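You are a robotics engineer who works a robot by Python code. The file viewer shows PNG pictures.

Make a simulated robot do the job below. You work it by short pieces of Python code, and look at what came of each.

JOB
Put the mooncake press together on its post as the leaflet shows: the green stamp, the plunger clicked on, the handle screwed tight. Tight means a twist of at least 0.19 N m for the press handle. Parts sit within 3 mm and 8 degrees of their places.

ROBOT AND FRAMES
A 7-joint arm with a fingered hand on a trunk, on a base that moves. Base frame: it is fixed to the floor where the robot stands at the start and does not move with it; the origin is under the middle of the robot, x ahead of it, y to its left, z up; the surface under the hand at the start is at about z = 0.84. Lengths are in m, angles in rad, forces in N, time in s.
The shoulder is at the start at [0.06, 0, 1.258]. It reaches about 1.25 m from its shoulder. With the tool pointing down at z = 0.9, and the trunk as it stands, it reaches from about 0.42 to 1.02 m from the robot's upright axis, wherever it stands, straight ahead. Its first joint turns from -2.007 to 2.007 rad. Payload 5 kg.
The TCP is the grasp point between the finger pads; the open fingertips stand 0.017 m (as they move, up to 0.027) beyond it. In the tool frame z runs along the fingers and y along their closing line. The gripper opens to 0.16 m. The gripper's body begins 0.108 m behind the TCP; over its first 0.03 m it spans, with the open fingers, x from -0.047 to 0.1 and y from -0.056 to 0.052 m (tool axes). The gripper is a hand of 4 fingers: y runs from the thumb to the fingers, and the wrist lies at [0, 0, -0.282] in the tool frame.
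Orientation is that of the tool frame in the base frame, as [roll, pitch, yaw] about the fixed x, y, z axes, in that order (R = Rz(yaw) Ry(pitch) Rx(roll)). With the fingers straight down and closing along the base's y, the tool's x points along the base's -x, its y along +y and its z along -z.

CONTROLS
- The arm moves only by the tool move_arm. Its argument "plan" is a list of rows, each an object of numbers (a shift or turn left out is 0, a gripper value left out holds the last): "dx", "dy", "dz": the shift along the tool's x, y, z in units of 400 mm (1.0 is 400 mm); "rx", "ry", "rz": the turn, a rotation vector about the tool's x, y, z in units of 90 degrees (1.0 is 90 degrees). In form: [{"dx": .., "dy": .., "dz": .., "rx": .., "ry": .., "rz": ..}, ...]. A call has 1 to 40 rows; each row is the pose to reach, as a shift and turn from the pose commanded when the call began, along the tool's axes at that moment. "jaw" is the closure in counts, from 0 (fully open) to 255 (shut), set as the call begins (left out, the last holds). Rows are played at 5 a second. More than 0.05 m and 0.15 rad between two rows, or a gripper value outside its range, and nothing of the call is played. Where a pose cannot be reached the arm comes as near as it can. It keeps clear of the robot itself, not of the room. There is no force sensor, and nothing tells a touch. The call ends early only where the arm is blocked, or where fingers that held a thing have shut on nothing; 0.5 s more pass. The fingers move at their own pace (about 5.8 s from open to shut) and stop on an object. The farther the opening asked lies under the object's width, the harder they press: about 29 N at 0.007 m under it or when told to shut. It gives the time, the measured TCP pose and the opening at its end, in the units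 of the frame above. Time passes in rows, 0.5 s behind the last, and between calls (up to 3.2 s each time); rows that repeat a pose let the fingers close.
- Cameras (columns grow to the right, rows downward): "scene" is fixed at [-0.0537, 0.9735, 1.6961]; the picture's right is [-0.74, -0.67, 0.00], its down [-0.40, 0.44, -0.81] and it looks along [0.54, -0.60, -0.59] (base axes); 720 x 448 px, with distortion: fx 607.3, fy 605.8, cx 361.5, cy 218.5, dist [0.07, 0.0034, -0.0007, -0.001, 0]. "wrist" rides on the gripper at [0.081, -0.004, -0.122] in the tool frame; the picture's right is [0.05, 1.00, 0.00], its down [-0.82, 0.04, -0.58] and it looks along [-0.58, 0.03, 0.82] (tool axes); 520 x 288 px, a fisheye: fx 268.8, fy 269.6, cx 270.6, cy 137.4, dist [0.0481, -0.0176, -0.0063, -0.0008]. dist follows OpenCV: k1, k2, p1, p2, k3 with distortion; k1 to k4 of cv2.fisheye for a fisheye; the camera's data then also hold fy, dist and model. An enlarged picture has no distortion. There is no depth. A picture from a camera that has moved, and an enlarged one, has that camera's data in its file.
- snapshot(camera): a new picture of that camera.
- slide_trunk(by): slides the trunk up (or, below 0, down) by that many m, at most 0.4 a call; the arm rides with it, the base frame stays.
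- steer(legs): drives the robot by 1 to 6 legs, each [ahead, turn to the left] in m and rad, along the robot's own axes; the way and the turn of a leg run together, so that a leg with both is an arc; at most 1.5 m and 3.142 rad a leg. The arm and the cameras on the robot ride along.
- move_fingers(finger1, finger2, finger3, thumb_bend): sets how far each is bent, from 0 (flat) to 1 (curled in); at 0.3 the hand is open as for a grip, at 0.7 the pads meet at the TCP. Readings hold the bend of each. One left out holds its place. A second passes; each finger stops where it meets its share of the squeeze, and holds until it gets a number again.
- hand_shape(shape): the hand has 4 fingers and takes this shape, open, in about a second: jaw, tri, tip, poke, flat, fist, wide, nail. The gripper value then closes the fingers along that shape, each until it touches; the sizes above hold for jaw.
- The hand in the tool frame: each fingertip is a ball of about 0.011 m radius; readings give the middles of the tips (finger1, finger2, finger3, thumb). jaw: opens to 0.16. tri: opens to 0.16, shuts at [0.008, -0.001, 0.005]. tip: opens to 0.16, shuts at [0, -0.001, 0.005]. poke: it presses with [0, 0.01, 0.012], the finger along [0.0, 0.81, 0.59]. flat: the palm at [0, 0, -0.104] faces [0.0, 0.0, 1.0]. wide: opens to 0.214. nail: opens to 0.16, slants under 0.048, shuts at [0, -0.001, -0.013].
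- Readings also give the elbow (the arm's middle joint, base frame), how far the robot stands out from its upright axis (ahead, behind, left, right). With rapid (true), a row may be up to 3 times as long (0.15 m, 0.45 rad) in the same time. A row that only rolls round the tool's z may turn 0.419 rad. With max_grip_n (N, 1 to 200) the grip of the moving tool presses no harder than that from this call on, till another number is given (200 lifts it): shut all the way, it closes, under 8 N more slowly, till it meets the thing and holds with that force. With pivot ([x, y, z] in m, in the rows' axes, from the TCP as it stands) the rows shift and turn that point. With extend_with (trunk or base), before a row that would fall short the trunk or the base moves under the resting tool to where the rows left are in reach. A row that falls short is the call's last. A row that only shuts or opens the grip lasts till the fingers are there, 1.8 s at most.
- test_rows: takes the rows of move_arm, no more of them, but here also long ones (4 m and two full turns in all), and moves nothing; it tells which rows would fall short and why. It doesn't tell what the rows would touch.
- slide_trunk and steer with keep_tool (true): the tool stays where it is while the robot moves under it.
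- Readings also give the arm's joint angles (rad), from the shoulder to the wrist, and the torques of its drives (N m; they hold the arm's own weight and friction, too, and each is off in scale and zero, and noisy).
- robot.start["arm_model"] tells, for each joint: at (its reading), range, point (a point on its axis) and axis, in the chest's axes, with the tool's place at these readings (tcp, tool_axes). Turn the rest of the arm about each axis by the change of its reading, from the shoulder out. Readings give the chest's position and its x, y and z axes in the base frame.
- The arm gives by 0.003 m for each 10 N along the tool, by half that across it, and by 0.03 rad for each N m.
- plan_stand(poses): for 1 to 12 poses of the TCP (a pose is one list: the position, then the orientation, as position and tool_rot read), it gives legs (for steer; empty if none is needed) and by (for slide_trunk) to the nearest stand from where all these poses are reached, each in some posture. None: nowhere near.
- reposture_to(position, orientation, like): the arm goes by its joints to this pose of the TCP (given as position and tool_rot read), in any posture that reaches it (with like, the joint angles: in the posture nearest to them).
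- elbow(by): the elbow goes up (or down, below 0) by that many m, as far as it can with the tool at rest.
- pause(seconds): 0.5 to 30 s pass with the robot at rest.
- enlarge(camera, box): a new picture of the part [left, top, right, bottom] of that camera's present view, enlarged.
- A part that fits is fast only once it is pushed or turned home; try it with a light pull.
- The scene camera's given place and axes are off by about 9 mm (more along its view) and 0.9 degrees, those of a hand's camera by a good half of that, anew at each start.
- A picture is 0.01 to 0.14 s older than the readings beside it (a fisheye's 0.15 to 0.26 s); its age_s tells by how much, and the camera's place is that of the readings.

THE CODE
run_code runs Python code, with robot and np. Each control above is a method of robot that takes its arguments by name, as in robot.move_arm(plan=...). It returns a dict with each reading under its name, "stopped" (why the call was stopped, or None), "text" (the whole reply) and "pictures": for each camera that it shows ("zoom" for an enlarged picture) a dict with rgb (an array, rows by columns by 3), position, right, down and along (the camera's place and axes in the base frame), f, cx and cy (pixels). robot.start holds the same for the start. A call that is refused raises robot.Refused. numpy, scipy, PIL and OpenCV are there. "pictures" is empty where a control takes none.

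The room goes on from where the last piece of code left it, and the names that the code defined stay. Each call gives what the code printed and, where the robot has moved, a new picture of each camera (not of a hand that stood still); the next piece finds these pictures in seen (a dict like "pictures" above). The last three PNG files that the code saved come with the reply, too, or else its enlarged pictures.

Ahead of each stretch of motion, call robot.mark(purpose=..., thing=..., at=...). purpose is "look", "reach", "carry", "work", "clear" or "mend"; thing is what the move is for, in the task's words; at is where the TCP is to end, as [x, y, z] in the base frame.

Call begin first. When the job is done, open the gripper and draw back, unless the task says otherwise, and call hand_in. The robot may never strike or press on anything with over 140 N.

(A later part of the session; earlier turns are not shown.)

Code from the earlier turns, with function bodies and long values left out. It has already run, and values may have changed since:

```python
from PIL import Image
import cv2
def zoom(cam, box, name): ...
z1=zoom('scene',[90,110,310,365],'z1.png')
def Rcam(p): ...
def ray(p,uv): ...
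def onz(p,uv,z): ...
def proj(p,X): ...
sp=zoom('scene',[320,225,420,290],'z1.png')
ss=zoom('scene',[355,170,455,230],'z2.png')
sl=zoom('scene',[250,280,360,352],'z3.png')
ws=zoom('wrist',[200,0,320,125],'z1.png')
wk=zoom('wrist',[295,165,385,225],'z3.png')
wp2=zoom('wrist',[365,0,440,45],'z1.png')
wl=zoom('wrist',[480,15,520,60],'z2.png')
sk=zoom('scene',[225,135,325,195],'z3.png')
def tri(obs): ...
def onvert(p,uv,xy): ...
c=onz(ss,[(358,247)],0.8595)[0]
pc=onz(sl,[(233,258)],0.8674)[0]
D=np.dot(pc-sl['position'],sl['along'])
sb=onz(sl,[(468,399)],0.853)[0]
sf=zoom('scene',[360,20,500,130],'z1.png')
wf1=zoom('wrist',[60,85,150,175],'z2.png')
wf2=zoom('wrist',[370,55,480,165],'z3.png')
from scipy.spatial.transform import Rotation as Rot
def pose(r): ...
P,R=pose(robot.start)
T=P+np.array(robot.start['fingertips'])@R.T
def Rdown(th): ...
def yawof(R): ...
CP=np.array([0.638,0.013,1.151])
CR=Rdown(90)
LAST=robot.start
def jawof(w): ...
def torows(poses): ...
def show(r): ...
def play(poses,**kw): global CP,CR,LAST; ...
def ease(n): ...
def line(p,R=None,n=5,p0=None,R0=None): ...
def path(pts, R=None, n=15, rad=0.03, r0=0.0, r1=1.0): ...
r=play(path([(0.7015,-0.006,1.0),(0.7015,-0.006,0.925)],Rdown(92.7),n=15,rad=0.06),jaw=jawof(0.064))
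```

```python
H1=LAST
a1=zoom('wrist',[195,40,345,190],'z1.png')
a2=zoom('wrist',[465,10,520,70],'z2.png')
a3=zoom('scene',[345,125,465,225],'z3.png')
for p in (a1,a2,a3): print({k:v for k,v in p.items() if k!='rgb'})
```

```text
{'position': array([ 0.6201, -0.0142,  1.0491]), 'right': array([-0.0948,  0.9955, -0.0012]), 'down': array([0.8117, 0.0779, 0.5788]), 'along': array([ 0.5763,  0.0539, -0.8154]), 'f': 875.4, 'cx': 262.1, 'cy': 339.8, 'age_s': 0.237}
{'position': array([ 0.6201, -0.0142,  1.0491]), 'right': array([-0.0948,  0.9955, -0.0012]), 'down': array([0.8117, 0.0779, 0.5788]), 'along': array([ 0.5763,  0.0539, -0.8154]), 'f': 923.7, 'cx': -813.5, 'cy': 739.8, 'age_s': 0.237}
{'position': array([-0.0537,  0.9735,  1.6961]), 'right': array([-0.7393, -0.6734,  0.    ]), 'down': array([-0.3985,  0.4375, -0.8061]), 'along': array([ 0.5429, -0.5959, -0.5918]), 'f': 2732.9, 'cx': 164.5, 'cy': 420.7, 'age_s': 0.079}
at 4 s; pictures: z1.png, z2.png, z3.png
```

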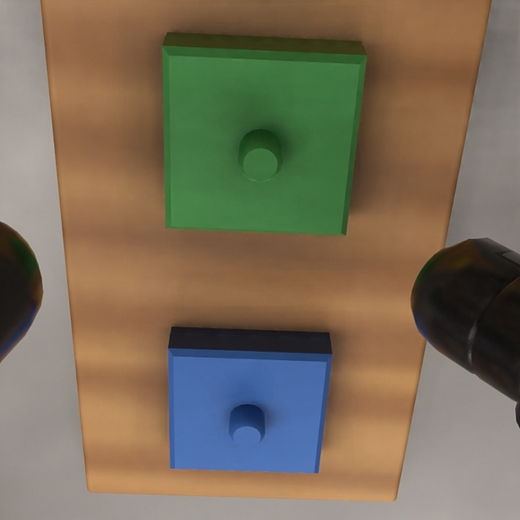

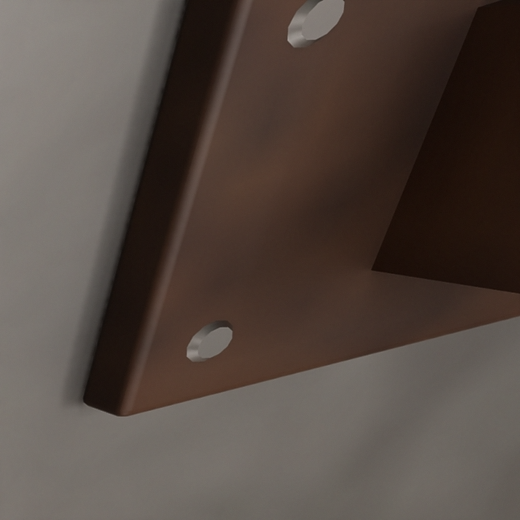

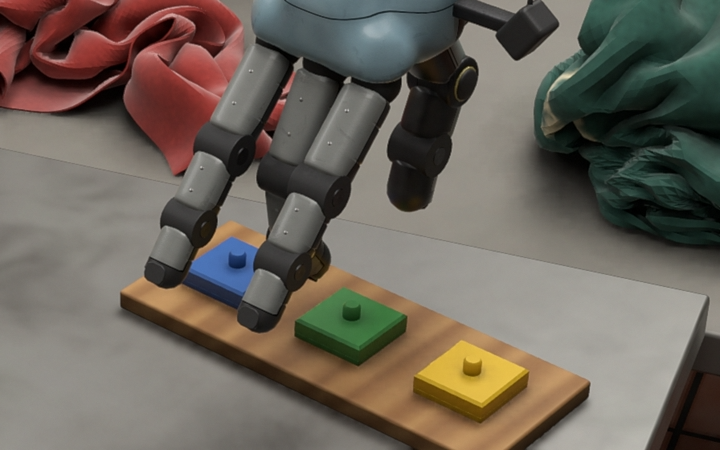

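```python
from scipy.optimize import least_squares
PAR=dict(px=0.601,py=0.232,pa=21.4,ph=0.0208,pzt=0.9095,pzb=0.852,sa=0.026,sb=0.047,sz=0.853,
 gx=0.7014,gy=-0.0067,ga=2.7,bx=0.781,by=-0.003,ba=2.7,yx=0.621,yy=-0.01,gh=0.022,gze=0.8595,gzb=0.85,gzk=0.8675,
 kx=0.996,ky=0.178,ka=46,kh=0.026,kzt=0.9035,tz=0.84,lx=0.5935,ly=0.476,lzd=0.867,lzt=0.951)
def sq(x,y,a,hx,hy,z):
    a=np.radians(a);return np.array([x+np.cos(a)*hx-np.sin(a)*hy,y+np.sin(a)*hx+np.cos(a)*hy,z])
SG={'p':1,'m':-1}
def point(n,v):
    k,_,s=n.partition('_')
    if len(s)==2 and set(s)<=set('pm'): i,j=SG[s[0]],SG[s[1]]
    if k=='pt': return sq(v['px'],v['py'],v['pa'],i*v['ph'],j*v['ph'],v['pzt'])
    if k=='pb': return sq(v['px'],v['py'],v['pa'],i*v['ph'],j*v['ph'],v['pzb'])
    if k=='sc': return sq(v['px'],v['py'],v['pa'],i*v['sa'],j*v['sb'],v['sz'])
    if k=='ge': return sq(v['gx'],v['gy'],v['ga'],i*v['gh'],j*v['gh'],v['gze'])
    if k=='gb': return sq(v['gx'],v['gy'],v['ga'],i*v['gh'],j*v['gh'],v['gzb'])
    if k=='be': return sq(v['bx'],v['by'],v['ba'],i*v['gh'],j*v['gh'],v['gze'])
    if k=='bb': return sq(v['bx'],v['by'],v['ba'],i*v['gh'],j*v['gh'],v['gzb'])
    if k=='kt': return sq(v['kx'],v['ky'],v['ka'],i*v['kh'],j*v['kh'],v['kzt'])
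    if k=='k0': return sq(v['kx'],v['ky'],v['ka'],i*v['kh'],j*v['kh'],v['tz'])
    if n=='kg': return np.array([v['gx'],v['gy'],v['gzk']])
    if n=='kb': return np.array([v['bx'],v['by'],v['gzk']])
    if n=='ky': return np.array([v['yx'],v['yy'],v['gzk']])
    if n=='khole': return np.array([v['kx'],v['ky'],v['kzt']])
    if n=='ldisc': return np.array([v['lx'],v['ly'],v['lzd']])
    if n=='ltop': return np.array([v['lx'],v['ly'],v['lzt']])
    return np.array([v[n+'.x'],v[n+'.y'],v[n+'.z']])
SHOTS={'H0':robot.start,'H1':H1}
O=[]  # (shot or 'S', pic, name, uv, sigma px)
def add(shot,p,d,s=1.2):
    for n,uv in d.items(): O.append((shot,p,n,np.array(uv,float),s))
add('S',sp,dict(pt_pm=(310,61),pt_mm=(437,92),pt_mp=(390,172),pt_pp=(260,141),pb_mp=(386,318),pb_mm=(433,237),pb_pp=(259,286),sc_mm=(477,189),sc_mp=(374,374),sc_pp=(208,330)))
add('H0',wp2,dict(pt_pm=(279,366),pt_mm=(280,202),pt_mp=(456,141),pt_pp=(444,315),pb_mp=(337,124),pb_mm=(183,178),pb_pm=(187,323),sc_mm=(92,188),sc_mp=(437,65),sc_pm=(104,371)))
add('S',ss,dict(kb=(163,93),kg=(346,176),ky=(540,263),ge_pp=(255,199),ge_mp=(358,247),ge_mm=(436,192),gb_mp=(357,271),be_pp=(75,117),be_mp=(172,160),be_mm=(251,109),bb_mp=(172,184)),1.5)
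add('H0',ws,dict(kb=(254,451),kg=(249,279),ky=(243,62),ge_mm=(195,220),ge_mp=(303,220),ge_pp=(302,323),ge_pm=(201,323),be_mm=(206,400),be_mp=(302,400),be_pp=(302,484),be_pm=(210,483)))
add('H1',a1,dict(kg=(260,163),kb=(247,431),ge_mm=(162,46),ge_mp=(367,55),ge_pp=(347,235),ge_pm=(166,227),gb_mm=(166,32),gb_mp=(362,41),be_mm=(168,347),be_mp=(332,354),be_pp=(319,473),be_pm=(170,467),bb_mm=(171,326),bb_mp=(330,333)))
add('H1',a2,dict(sc_pm=(215,341),pb_pm=(372,269)),2)
add('H0',wk,dict(khole=(237,313),kt_mp=(254,250),kt_mm=(147,310),kt_pm=(220,371),kt_pp=(326,315),k0_mp=(222,141),k0_mm=(125,200),k0_pp=(289,204)))
add('S',sk,dict(khole=(284,240),kt_mm=(361,200),kt_mp=(355,279)),1.5)
add('S',sl,dict(ldisc=(233,258),ltop=(215,52)),1.5); add('H0',wl,dict(ldisc=(326,276)),2)
TO=[] # fingertip sightings: (shot,'S' or 'W',pic,tip index,uv,sigma)
TO+= [('H0','S',sf,3,(458,264),3),('H0','S',sf,0,(287,400),3),('H1','S',a3,3,(409,188),3),('H1','S',a3,0,(259,311),3),('H1','S',a3,2,(166,267),3)]
def adj(p,d):   # mount error in the camera's own axes
    R=Rcam(p); U,_,Vt=np.linalg.svd(R); R=U@Vt
    return p['position']+R@d[:3],R@Rot.from_rotvec(d[3:]).as_matrix()
def camof(p,shot,cal):
    if shot=='S': return adj(p,cal['S'])
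    o,R=adj(p,cal['W'])
    if shot in cal:
        P,_=pose(SHOTS[shot]); d=cal[shot]; Q=Rot.from_rotvec(d[3:]).as_matrix()
        o=P+d[:3]+Q@(o-P); R=Q@R
    return o,R
def toolof(shot,cal):
    P,R=pose(SHOTS[shot]); d=cal.get(shot,np.zeros(6)); return P+d[:3],Rot.from_rotvec(d[3:]).as_matrix()@R
def fix(p,shot):
    o,R=camof(p,shot,CAL); q=dict(p); q.update(position=o,right=R[:,0],down=R[:,1],along=R[:,2]); return q
def pin(p,oR,X):
    c=(X-oR[0])@oR[1]; return c[...,:2]/c[...,2:]*p['f']+[p['cx'],p['cy']]
def BA(verbose=True):
    global CAL,PAR
    ks=list(PAR); cs=['S','W']+list(SHOTS)
    def un(x): return dict(zip(ks,x[:len(ks)])),{c:x[len(ks)+6*i:len(ks)+6*i+6] for i,c in enumerate(cs)}
    def res(x):
        v,cal=un(x); r=[]; cache={}
        def cam(p,s):
            if (id(p),s) not in cache: cache[(id(p),s)]=camof(p,s,cal)
            return cache[(id(p),s)]
        for s,p,n,uv,sg in O: r+=list((pin(p,cam(p,s),point(n,v))-uv)/sg)
        for s,c,p,i,uv,sg in TO:
            P,R=toolof(s,cal); r+=list((pin(p,cam(p,'S' if c=='S' else s),P+R@np.array(SHOTS[s]['fingertips'][i]))-uv)/sg)
        r+=list(cal['S']/[.005,.005,.008,.009,.009,.009])+list(cal['W']/[.003,.003,.004,.005,.005,.005])
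        for s in SHOTS: r+=list(cal[s]/[.0002,.0002,.0002,.0015,.0015,.0015])
        return np.array(r)
    x0=np.r_[[PAR[k] for k in ks],np.zeros(6*len(cs))]
    f=least_squares(res,x0,x_scale='jac'); PAR,CAL=un(f.x)
    sd=np.sqrt(np.diag(np.linalg.pinv(f.jac.T@f.jac))); sv,sc=un(sd)
    if verbose:
        print('rms',np.sqrt(np.mean(f.fun**2))); print('  '.join('%s=%.4f(%.4f)'%(k,PAR[k],sv[k]) for k in ks))
        for c in cs: print(c,CAL[c],sc[c] if c in 'SW' else '')
        for i,o in enumerate(O):
            if np.abs(f.fun[2*i:2*i+2]).max()>2.2: print('big',o[0],o[2],f.fun[2*i:2*i+2])
        print('tips',f.fun[2*len(O):2*len(O)+2*len(TO)])
BA()
def overlay(p,lines,name,sc=2,col=(0,255,255)):
    im=cv2.resize(p['rgb'],None,fx=sc,fy=sc,interpolation=cv2.INTER_CUBIC)
    im=(255*(im/255.)**0.7).astype(np.uint8)
    for L in lines:
        uv=(proj(p,L)+0.5)*sc-0.5
        cv2.polylines(im,[np.round(uv*16).astype(np.int32)],False,col,1,cv2.LINE_AA,4)
    Image.fromarray(im).save(name)
def ball(p,c,r=0.011):
    d=c-p['position'];D=np.linalg.norm(d);d/=D;u=np.cross(d,[0.3,0.5,0.1]);u/=np.linalg.norm(u);w=np.cross(d,u);t=np.linspace(0,2*np.pi,60)
    return c-d*r*r/D+r*np.sqrt(1-r*r/D/D)*(np.outer(np.cos(t),u)+np.outer(np.sin(t),w))
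def circ(c,r,R=np.eye(3)):
    t=np.linspace(0,2*np.pi,60);return np.array(c)+r*np.c_[np.cos(t),np.sin(t),0*t]@R.T
def square(x,y,a,h,z): return np.array([sq(x,y,a,i*h,j*h,z) for i,j in [(1,1),(1,-1),(-1,-1),(-1,1),(1,1)]])
a4=zoom('wrist',[160,40,365,190],'z1.png')
q=fix(a4,'H1');P,R=toolof('H1',CAL);T=P+np.array(H1['fingertips'])@R.T
overlay(q,[ball(q,T[1]),ball(q,T[3]),square(PAR['gx'],PAR['gy'],PAR['ga'],PAR['gh'],PAR['gze'])],'z1.png')
q=fix(a3,'S');overlay(q,[ball(q,t) for t in T],'z2.png')
```

```text
rms 0.5151519594471612
px=0.6044(0.0018)  py=0.2315(0.0021)  pa=21.5465(0.2116)  ph=0.0212(0.0001)  pzt=0.9029(0.0019)  pzb=0.8446(0.0019)  sa=0.0272(0.0002)  sb=0.0476(0.0002)  sz=0.8457(0.0019)  gx=0.7055(0.0018)  gy=-0.0094(0.0022)  ga=2.8447(0.2605)  bx=0.7863(0.0019)  by=-0.0055(0.0022)  ba=2.6505(0.3032)  yx=0.6241(0.0018)  yy=-0.0134(0.0022)  gh=0.0223(0.0001)  gze=0.8547(0.0019)  gzb=0.8447(0.0019)  gzk=0.8629(0.0019)  kx=1.0066(0.0023)  ky=0.1787(0.0023)  ka=45.9670(0.3703)  kh=0.0261(0.0002)  kzt=0.8944(0.0020)  tz=0.8320(0.0022)  lx=0.5936(0.0022)  ly=0.4794(0.0021)  lzd=0.8584(0.0021)  lzt=0.9435(0.0021)
S [-0.0033  0.0039 -0.0171  0.0004  0.001  -0.0115] [0.0035 0.003  0.0038 0.0022 0.0025 0.0026]
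W [-0.003   0.0022  0.0043  0.0012  0.0012  0.0003] [0.0022 0.0009 0.0022 0.002  0.0021 0.0028]
H0 [-0.0001 -0.     -0.0001 -0.0012  0.0004  0.0002] 
H1 [ 0.0001  0.      0.0001  0.0012 -0.0002 -0.0003] 
tips [-0.6397  0.6962  0.3536 -0.2085 -0.4177 -0.3801  0.274  -0.3544 -0.0093  0.2287]
at 4 s; pictures: z1.png, z2.png
```

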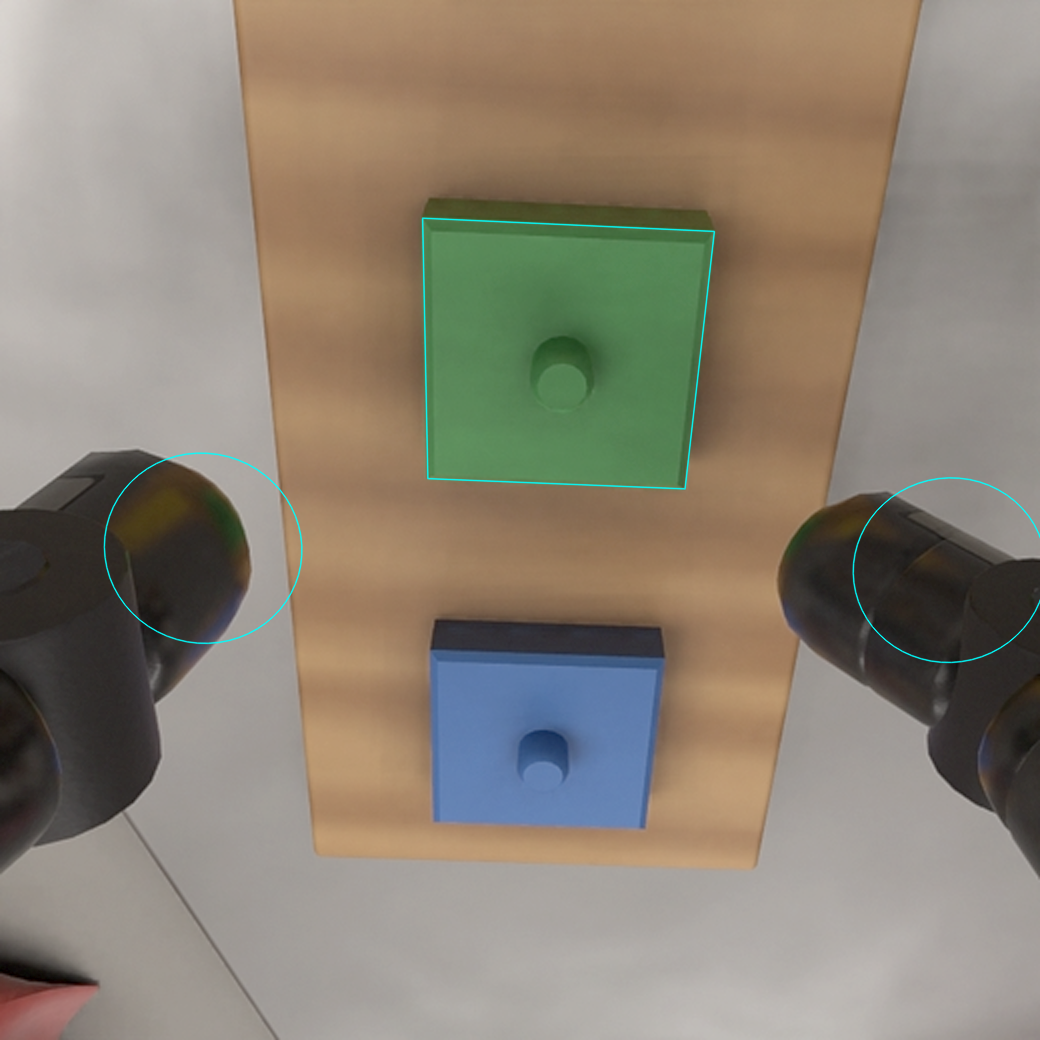

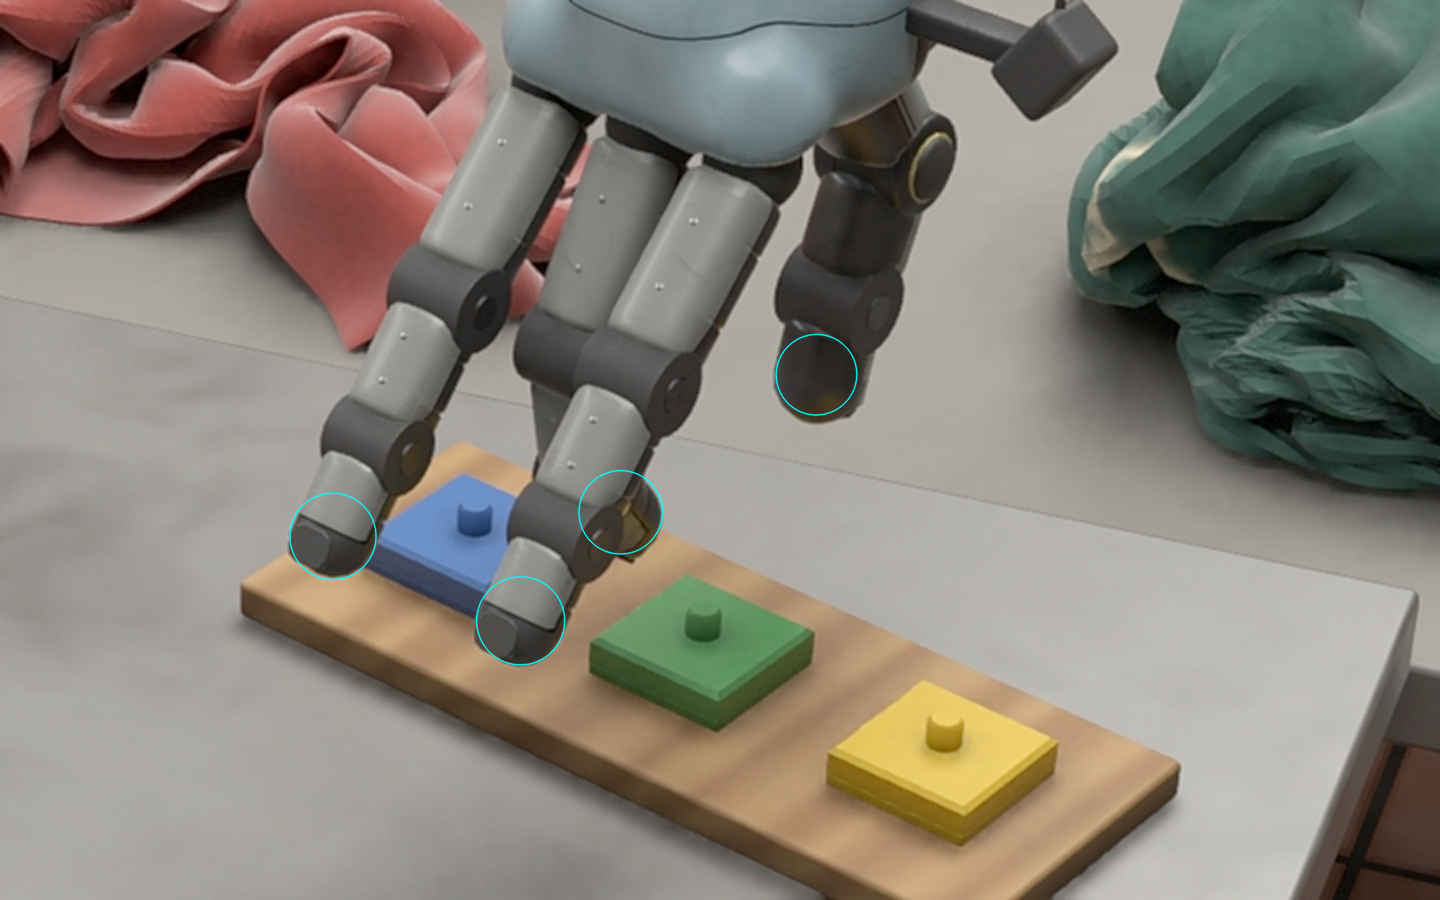

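```python
r=robot.snapshot(camera='wrist'); print(r['text'][:900]); print(r.keys())
TO+=[('H1','W',a4,1,(437,293),4),('H1','W',a4,3,(74,279),4)]
BA()
q=fix(a4,'H1');P,R=toolof('H1',CAL);T=P+np.array(H1['fingertips'])@R.T
overlay(q,[ball(q,T[1]),ball(q,T[3]),square(PAR['gx'],PAR['gy'],PAR['ga'],PAR['gh'],PAR['gze'])],'z1.png')
P,R=toolof('H0',CAL);T=P+np.array(robot.start['fingertips'])@R.T
q=fix(wf2,'H0');overlay(q,[ball(q,t) for t in T[:3]],'z2.png')
q=fix(wf1,'H0');overlay(q,[ball(q,t) for t in T[3:]],'z3.png')
```

```text
taken
dict_keys(['stopped', 'text', 'taken', 'pictures'])
rms 0.5728076262470447
px=0.5996(0.0010)  py=0.2376(0.0008)  pa=21.5624(0.2082)  ph=0.0212(0.0001)  pzt=0.9075(0.0010)  pzb=0.8492(0.0011)  sa=0.0272(0.0002)  sb=0.0475(0.0002)  sz=0.8504(0.0011)  gx=0.7006(0.0008)  gy=-0.0027(0.0007)  ga=2.8873(0.2568)  bx=0.7812(0.0009)  by=0.0013(0.0007)  ba=2.6855(0.2996)  yx=0.6195(0.0009)  yy=-0.0067(0.0008)  gh=0.0222(0.0001)  gze=0.8591(0.0011)  gzb=0.8492(0.0011)  gzk=0.8673(0.0011)  kx=1.0007(0.0014)  ky=0.1852(0.0012)  ka=46.0094(0.3676)  kh=0.0261(0.0002)  kzt=0.8987(0.0013)  tz=0.8364(0.0015)  lx=0.5887(0.0016)  ly=0.4848(0.0012)  lzd=0.8630(0.0014)  lzt=0.9480(0.0014)
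S [-0.0033  0.0044 -0.0225 -0.0001  0.0005 -0.0119] [0.0035 0.003  0.0033 0.0021 0.0024 0.0025]
W [ 0.004   0.0013 -0.0011  0.0021  0.0019 -0.0003] [0.0007 0.0006 0.0011 0.0019 0.0021 0.0027]
H0 [-0.0001 -0.0001 -0.0001 -0.002   0.0005 -0.0001] 
H1 [ 0.0001  0.0001  0.0001  0.0017 -0.0002 -0.0002] 
tips [-0.6711  0.7535  0.4578 -0.2248 -0.3193 -0.7995  0.5292 -0.9888  0.3712 -0.3606  0.2667 -0.7242  1.2944  0.1319]
at 4 s; pictures: z1.png, z2.png, z3.png
```

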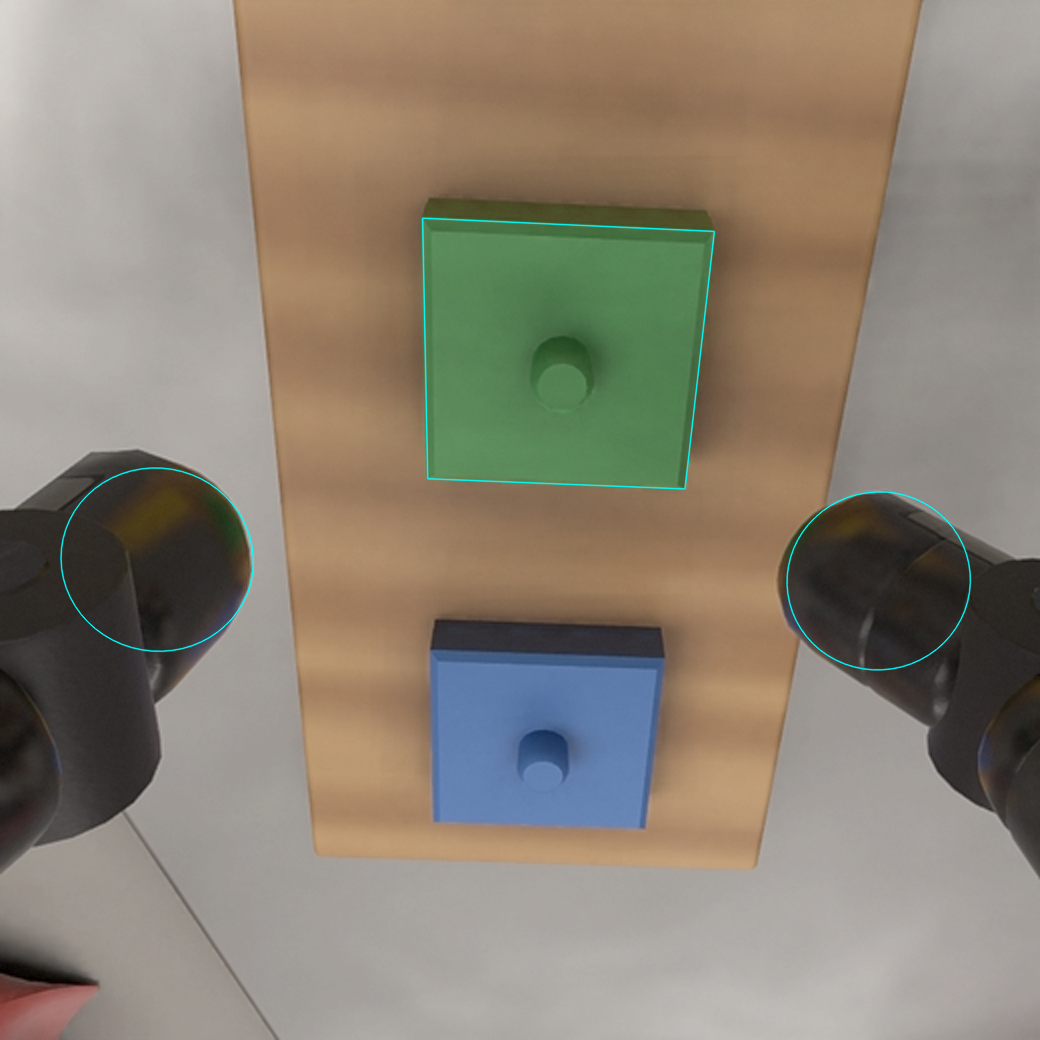

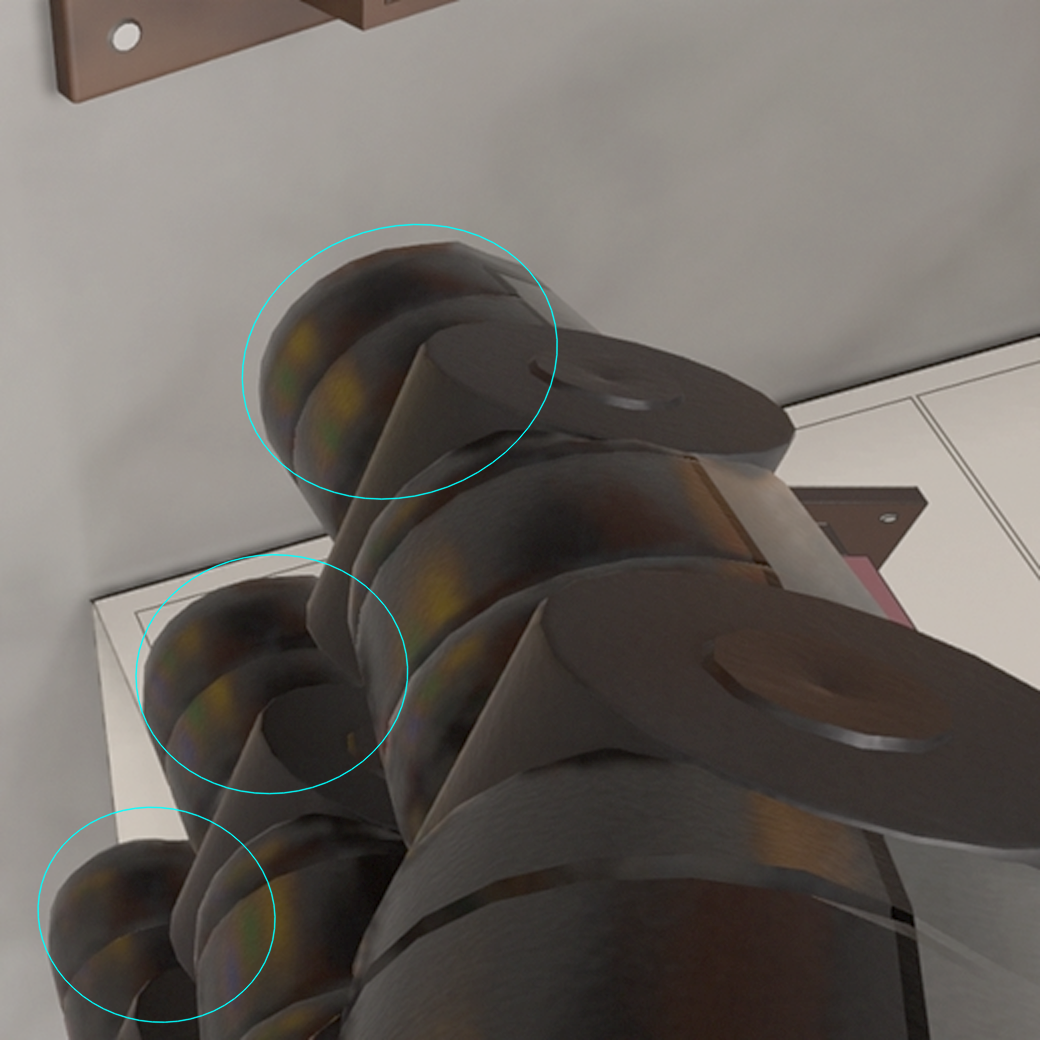

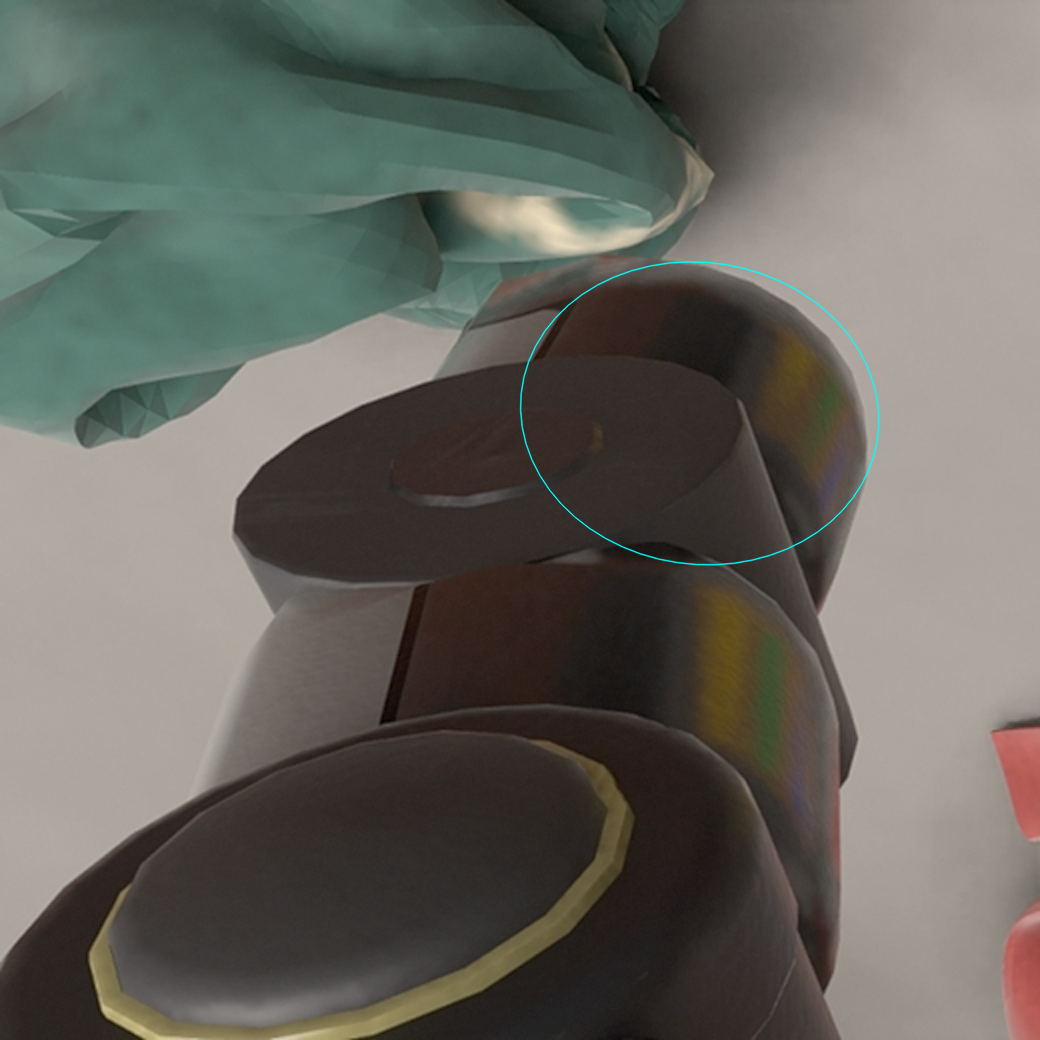

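```python
TO[-2:]=[('H1','W',a4,1,(435,293),4),('H1','W',a4,3,(70,279),4)]
BA(False); print(PAR['gx'],PAR['gy'],PAR['gzb'],CAL['W'])
g=np.array([PAR['gx'],PAR['gy']+0.0003,0.8665])
robot.mark(purpose='reach',thing='green stamp',at=g.tolist())
r=play(path([g+[0,0,0.025],g],Rdown(92.9),n=7))
H2a=r
b1=zoom('wrist',[180,50,345,200],'z1.png')
b3=zoom('scene',[345,150,465,225],'z2.png')
```

```text
0.7003857480860933 -0.0020831276810751075 0.8494918027056434 [ 0.0046  0.0013 -0.0013  0.0022  0.0021 -0.0004]
t 5.8 stopped None pos [ 0.7012 -0.0007  0.8694] err mm [0.8143 1.0831 2.9   ] yaw 92.96 rot err [ 0.0026 -0.0009  0.001 ] w 0.0643
   q [0.195, 0.878, 0.248, 1.845, -0.421, 0.468, -1.278] tau [1.52, -52.39, 2.77, -4.47, -0.04, 0.14, -0.18]
   tips [[0.0301, 0.1237, -0.0141], [-0.0003, 0.0421, 0.0061], [-0.0301, 0.1251, -0.014], [-0.0005, -0.0456, 0.0038]] chest [0.0001, -0.0002, 1.2571]
at 6 s; pictures: scene, wrist, z1.png, z2.png
```

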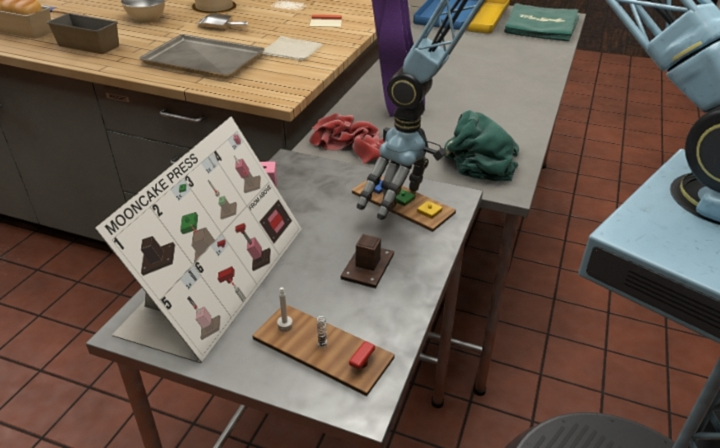

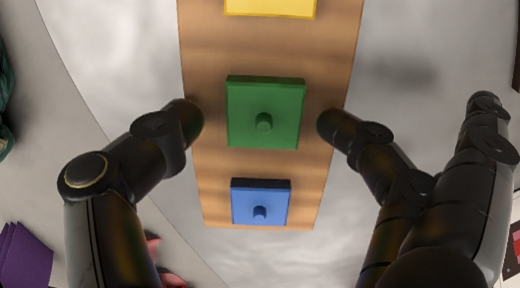

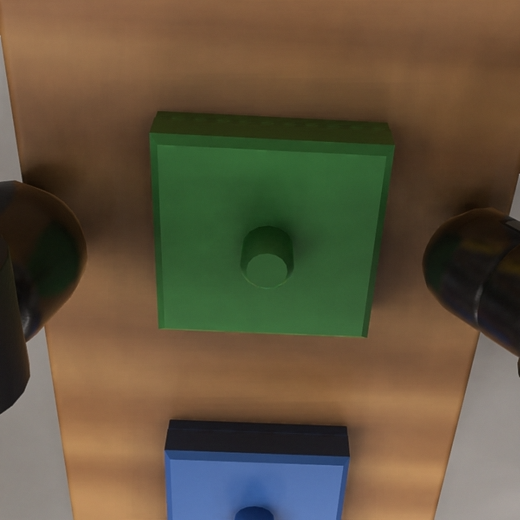

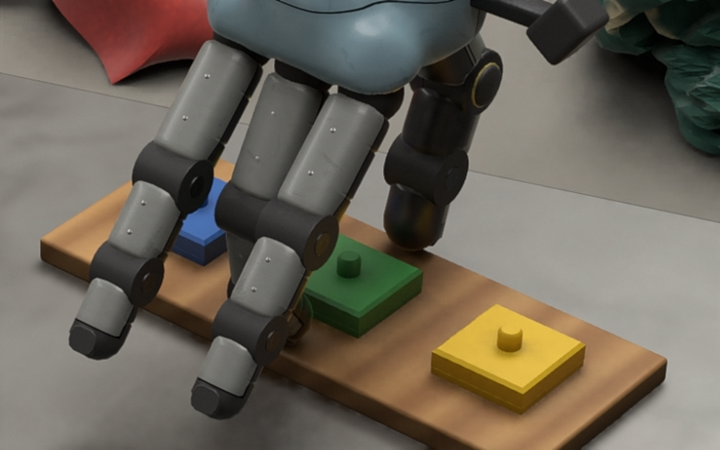

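```python
SHOTS['H2']=H2a
add('H2',b1,dict(kg=(267,271),ge_mm=(150,133),ge_mp=(394,145),ge_pp=(368,337),ge_pm=(159,328),gb_mm=(157,111),gb_mp=(388,122),be_mm=(164,450),be_mp=(350,457),bb_mm=(169,420),bb_mp=(347,426)))
q=fix(b1,'H2');print(onz(q,[(267,271)],PAR['gzk']))
BA()
q=fix(b1,'H2');P,R=toolof('H2',CAL);T=P+np.array(H2a['fingertips'])@R.T
overlay(q,[ball(q,T[1]),ball(q,T[3],0.013),square(PAR['gx'],PAR['gy'],PAR['ga'],PAR['gh'],PAR['gze'])],'z1.png')
q=fix(b3,'S');overlay(q,[ball(q,t) for t in T]+[square(PAR['gx'],PAR['gy'],PAR['ga'],PAR['gh'],PAR['gze'])],'z2.png')
for s,p in (('H0',ws),('H1',a1),('H2',b1)):
    P,R=pose(SHOTS[s]);print(R.T@(p['position']-P),R.T@p['along'],R.T@p['right'])
```

```text
[[0.7023 0.0007 0.8676]]
rms 0.82469685102629
px=0.5993(0.0010)  py=0.2391(0.0008)  pa=21.5376(0.2080)  ph=0.0211(0.0001)  pzt=0.9094(0.0010)  pzb=0.8516(0.0011)  sa=0.0271(0.0001)  sb=0.0474(0.0002)  sz=0.8527(0.0011)  gx=0.6998(0.0008)  gy=-0.0004(0.0007)  ga=2.8687(0.2204)  bx=0.7798(0.0009)  by=0.0035(0.0007)  ba=2.5045(0.2787)  yx=0.6188(0.0009)  yy=-0.0043(0.0008)  gh=0.0220(0.0001)  gze=0.8609(0.0010)  gzb=0.8509(0.0010)  gzk=0.8695(0.0010)  kx=0.9985(0.0013)  ky=0.1867(0.0011)  ka=45.8644(0.3666)  kh=0.0260(0.0002)  kzt=0.9011(0.0012)  tz=0.8392(0.0014)  lx=0.5881(0.0015)  ly=0.4857(0.0012)  lzd=0.8662(0.0013)  lzt=0.9507(0.0013)
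S [-0.004   0.003  -0.0199 -0.0007  0.0007 -0.0105] [0.0035 0.003  0.0031 0.0021 0.0024 0.0025]
W [ 0.0037  0.0008 -0.001   0.0004  0.0078  0.003 ] [0.0007 0.0006 0.0011 0.0017 0.002  0.0027]
H0 [-0.0001 -0.0001 -0.0002 -0.0032  0.0014 -0.0004] 
H1 [ 0.0002  0.001   0.0003  0.0045 -0.0012  0.0006] 
H2 [-0.0001 -0.0009 -0.0001 -0.0008 -0.     -0.0004] 
big H1 kb [0.3454 2.2526]
big H2 kg [-0.1694 -2.6685]
tips [-0.2851  0.5255  0.8075 -0.1163 -0.3663 -0.5653  0.5603 -0.7312  0.2817 -0.1368  0.0417 -0.5256  1.4744  0.6102]
[ 0.0812 -0.0038 -0.1248] [-0.5771  0.0292  0.8161] [0.0509 0.9987 0.0003]
[ 0.0812 -0.0048 -0.1235] [-0.5757  0.0274  0.8172] [0.0513 0.9987 0.0026]
[ 0.0823 -0.0043 -0.1242] [-0.5774  0.0318  0.816 ] [ 0.0527  0.9987 -0.0017]
at 6 s; pictures: z1.png, z2.png
```

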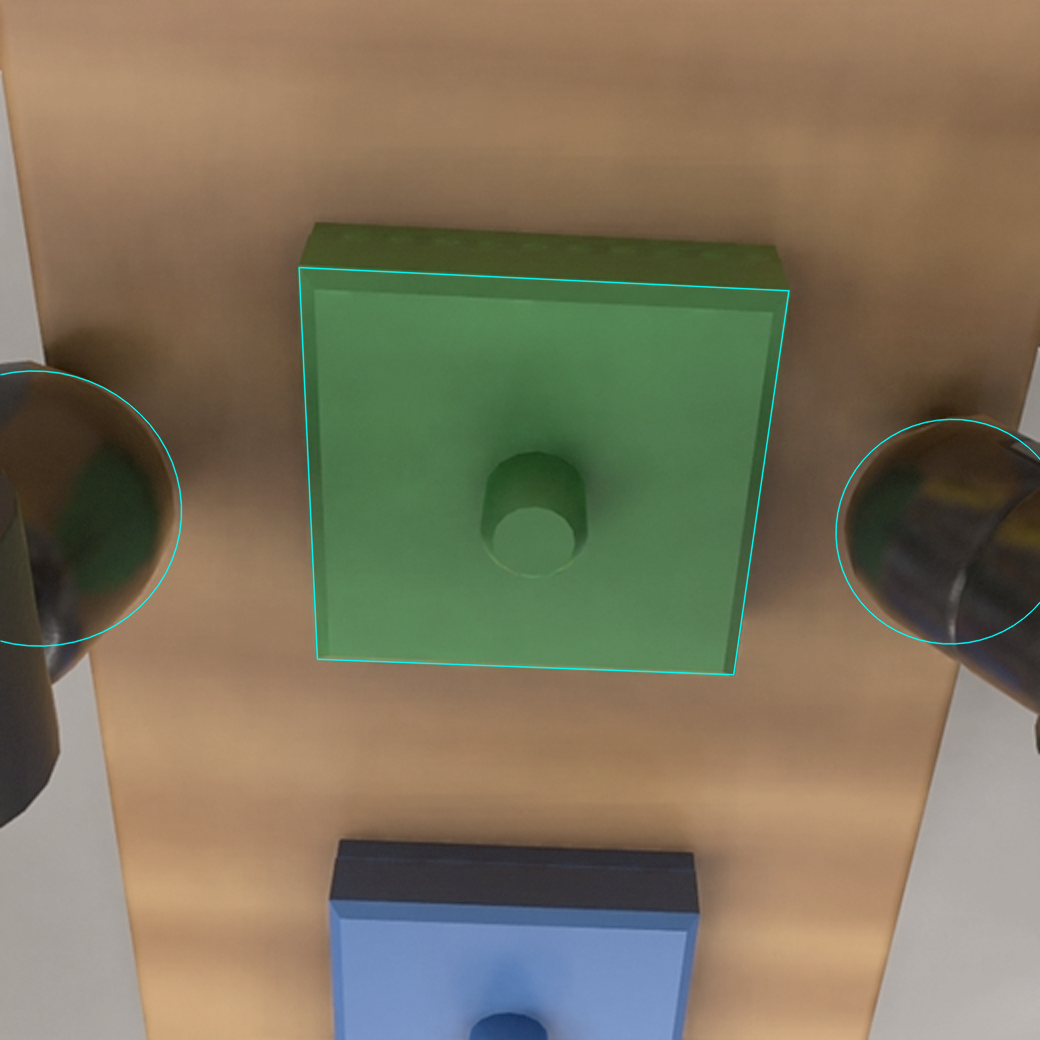

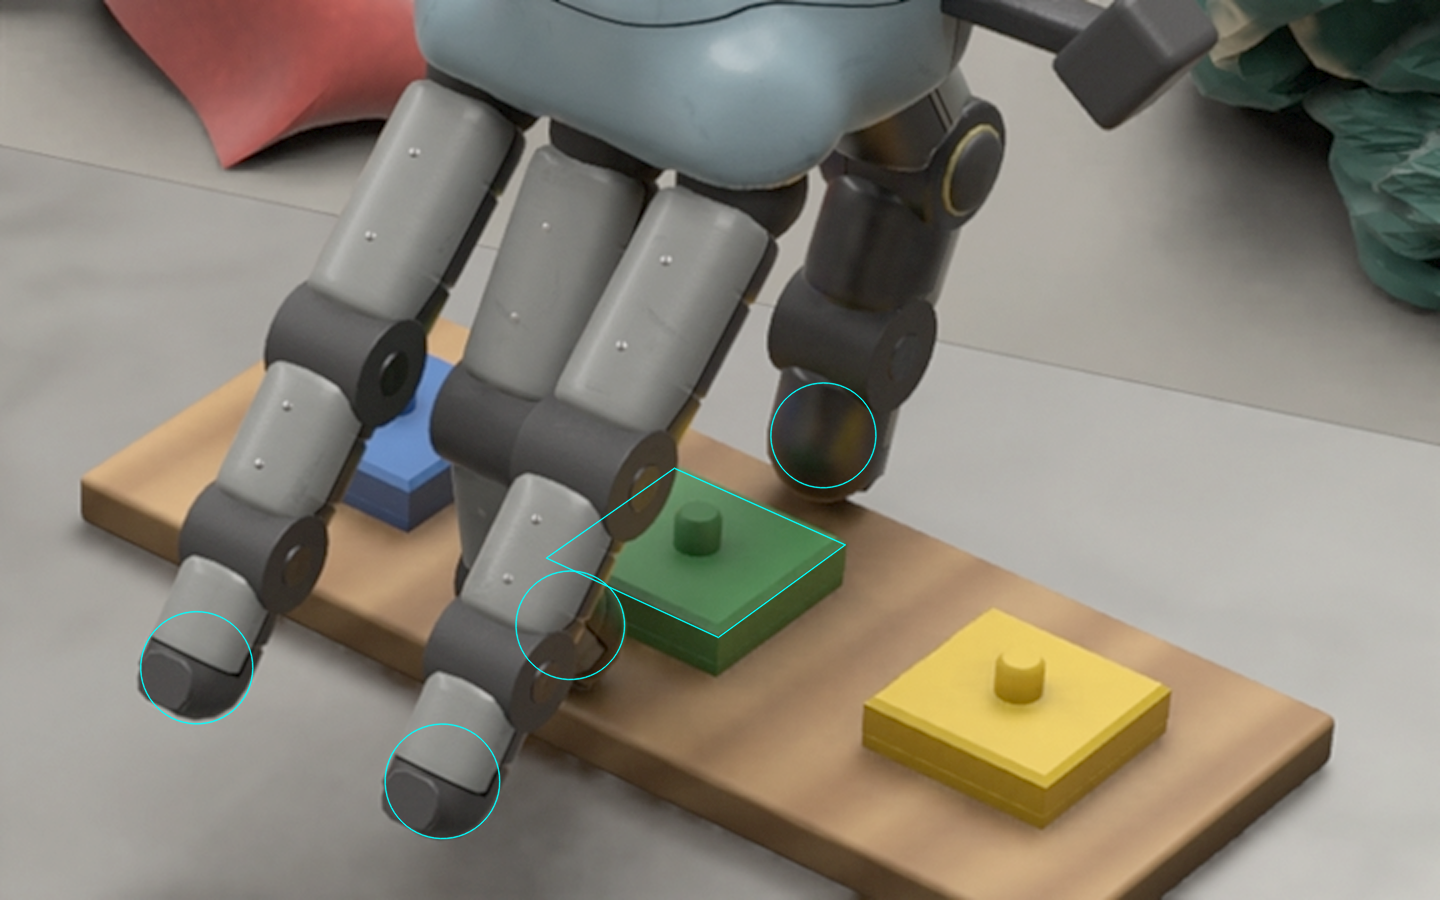

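```python
g=np.array([0.6995,0.0002,0.8694])
robot.mark(purpose='reach',thing='green stamp',at=g.tolist())
r=play([(g,CR)]*6,jaw=255,max_grip_n=14)
b1=zoom('wrist',[180,50,345,200],'z1.png')
b3=zoom('scene',[345,150,465,225],'z2.png')
```

```text
t 7.5 stopped None pos [0.7001 0.0006 0.8707] err mm [0.6 0.4 1.3] yaw 92.96 rot err [ 0.0027 -0.0029  0.001 ] w 0.0518
   q [0.19, 0.874, 0.246, 1.848, -0.422, 0.466, -1.274] tau [0.37, -55.44, 2.5, -4.8, -0.03, 0.28, -0.02]
   tips [[0.0301, 0.1237, -0.0141], [-0.0002, 0.0304, 0.0061], [-0.0301, 0.1251, -0.014], [0.0, -0.0441, 0.005]] chest [0.0004, -0.0002, 1.257]
at 7 s; pictures: scene, wrist, z1.png, z2.png
```

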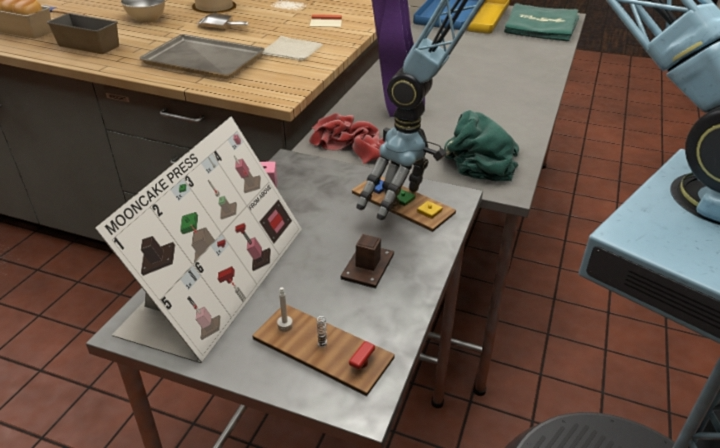

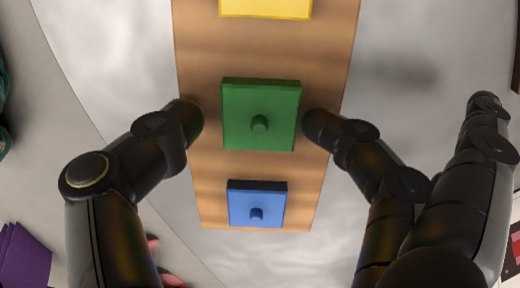

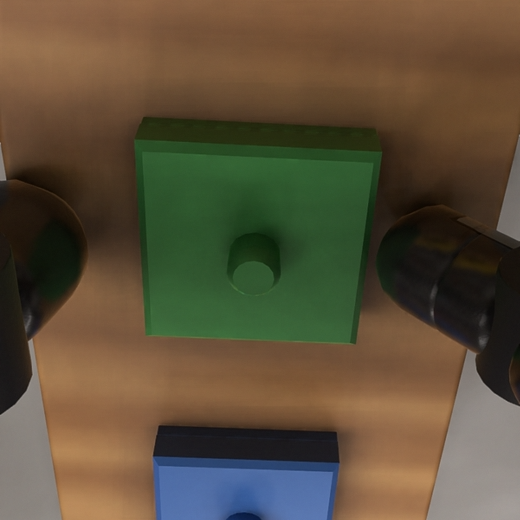

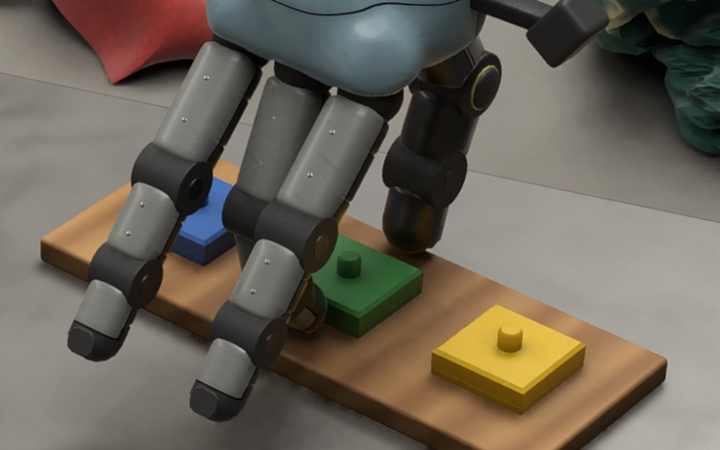

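```python
g=np.array([0.6995,0.0002,0.8712])
r=play([(g,CR)]*5,jaw=255)
b1=zoom('wrist',[180,50,345,200],'z1.png')
b3=zoom('scene',[345,150,465,225],'z2.png')
```

```text
t 9.0 stopped None pos [0.7003 0.0001 0.8696] err mm [ 0.8 -0.1 -1.6] yaw 92.96 rot err [ 0.0007 -0.003   0.001 ] w 0.0369
   q [0.188, 0.873, 0.244, 1.848, -0.422, 0.469, -1.271] tau [-0.46, -58.13, 4.38, -4.91, 0.13, 0.2, 0.03]
   tips [[0.0303, 0.1153, -0.0073], [0.0001, 0.0176, 0.0059], [-0.0298, 0.115, -0.0066], [-0.0003, -0.0422, 0.0037]] chest [0.0005, -0.0002, 1.257]
at 9 s; pictures: scene, wrist, z1.png, z2.png
```

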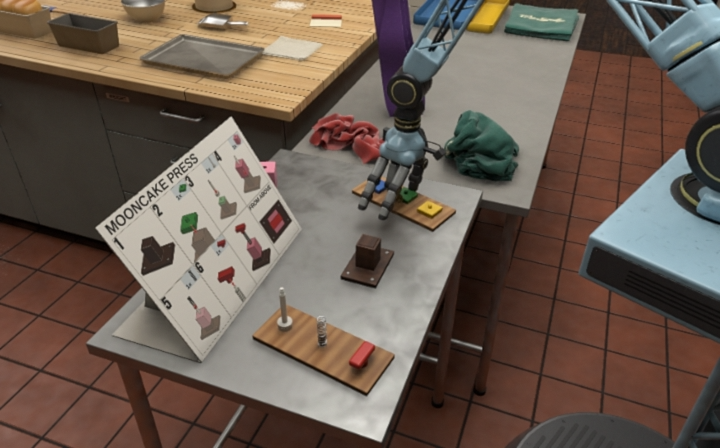

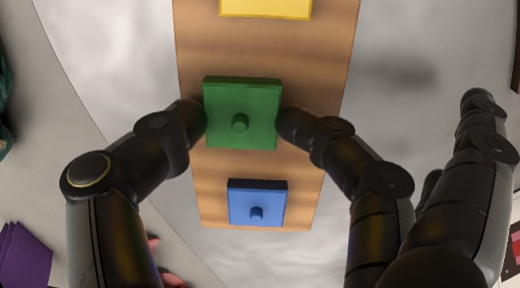

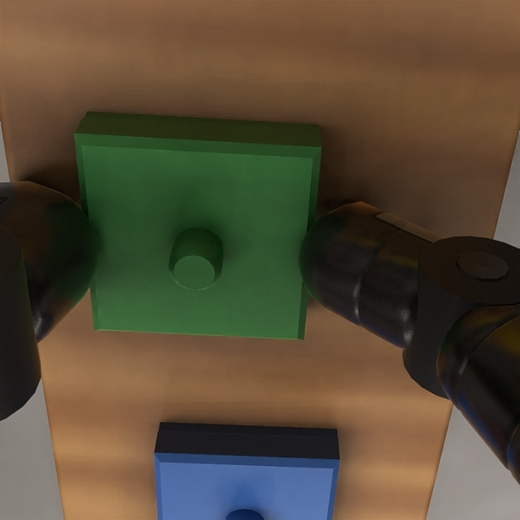

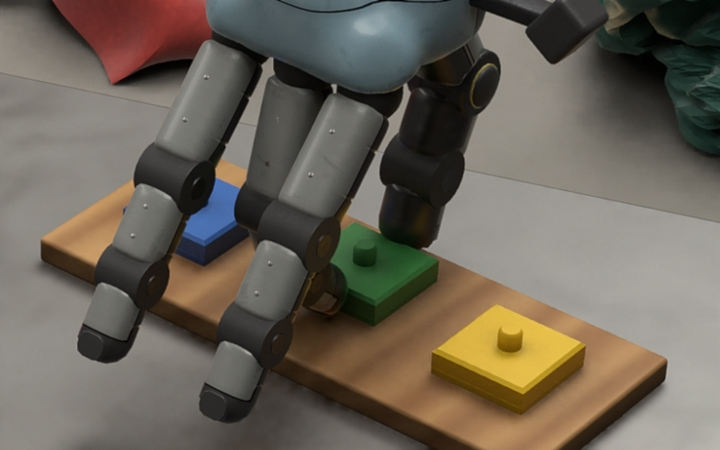

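```python
robot.mark(purpose='carry',thing='green stamp',at=[0.595,0.25,0.93])
r=play(line(CP+[0,0,0.012],n=4))
b2=zoom('wrist',[180,50,345,200],'z1.png')
b3=zoom('scene',[360,155,460,215],'z2.png')
print(r['bend'])
```

```text
t 10.3 stopped stopped in row 4: the held thing left the tool; the commanded pose is now the measured one pos [0.6986 0.0003 0.884 ] err mm [-0.9  0.1  0.8] yaw 92.96 rot err [ 0.0007 -0.003   0.001 ] w 0.0231
   q [0.195, 0.853, 0.253, 1.854, -0.417, 0.485, -1.278] tau [1.27, -57.86, 3.63, -5.96, 0.18, 0.24, -0.09]
   tips [[0.0299, 0.1234, -0.0135], [0.0004, 0.0119, 0.0057], [-0.0295, 0.1234, -0.0134], [-0.0001, -0.035, 0.0036]] chest [0.0006, -0.0002, 1.257]
[0.02, 0.7, 0.02, 0.59]
at 10 s; pictures: scene, wrist, z1.png, z2.png
```

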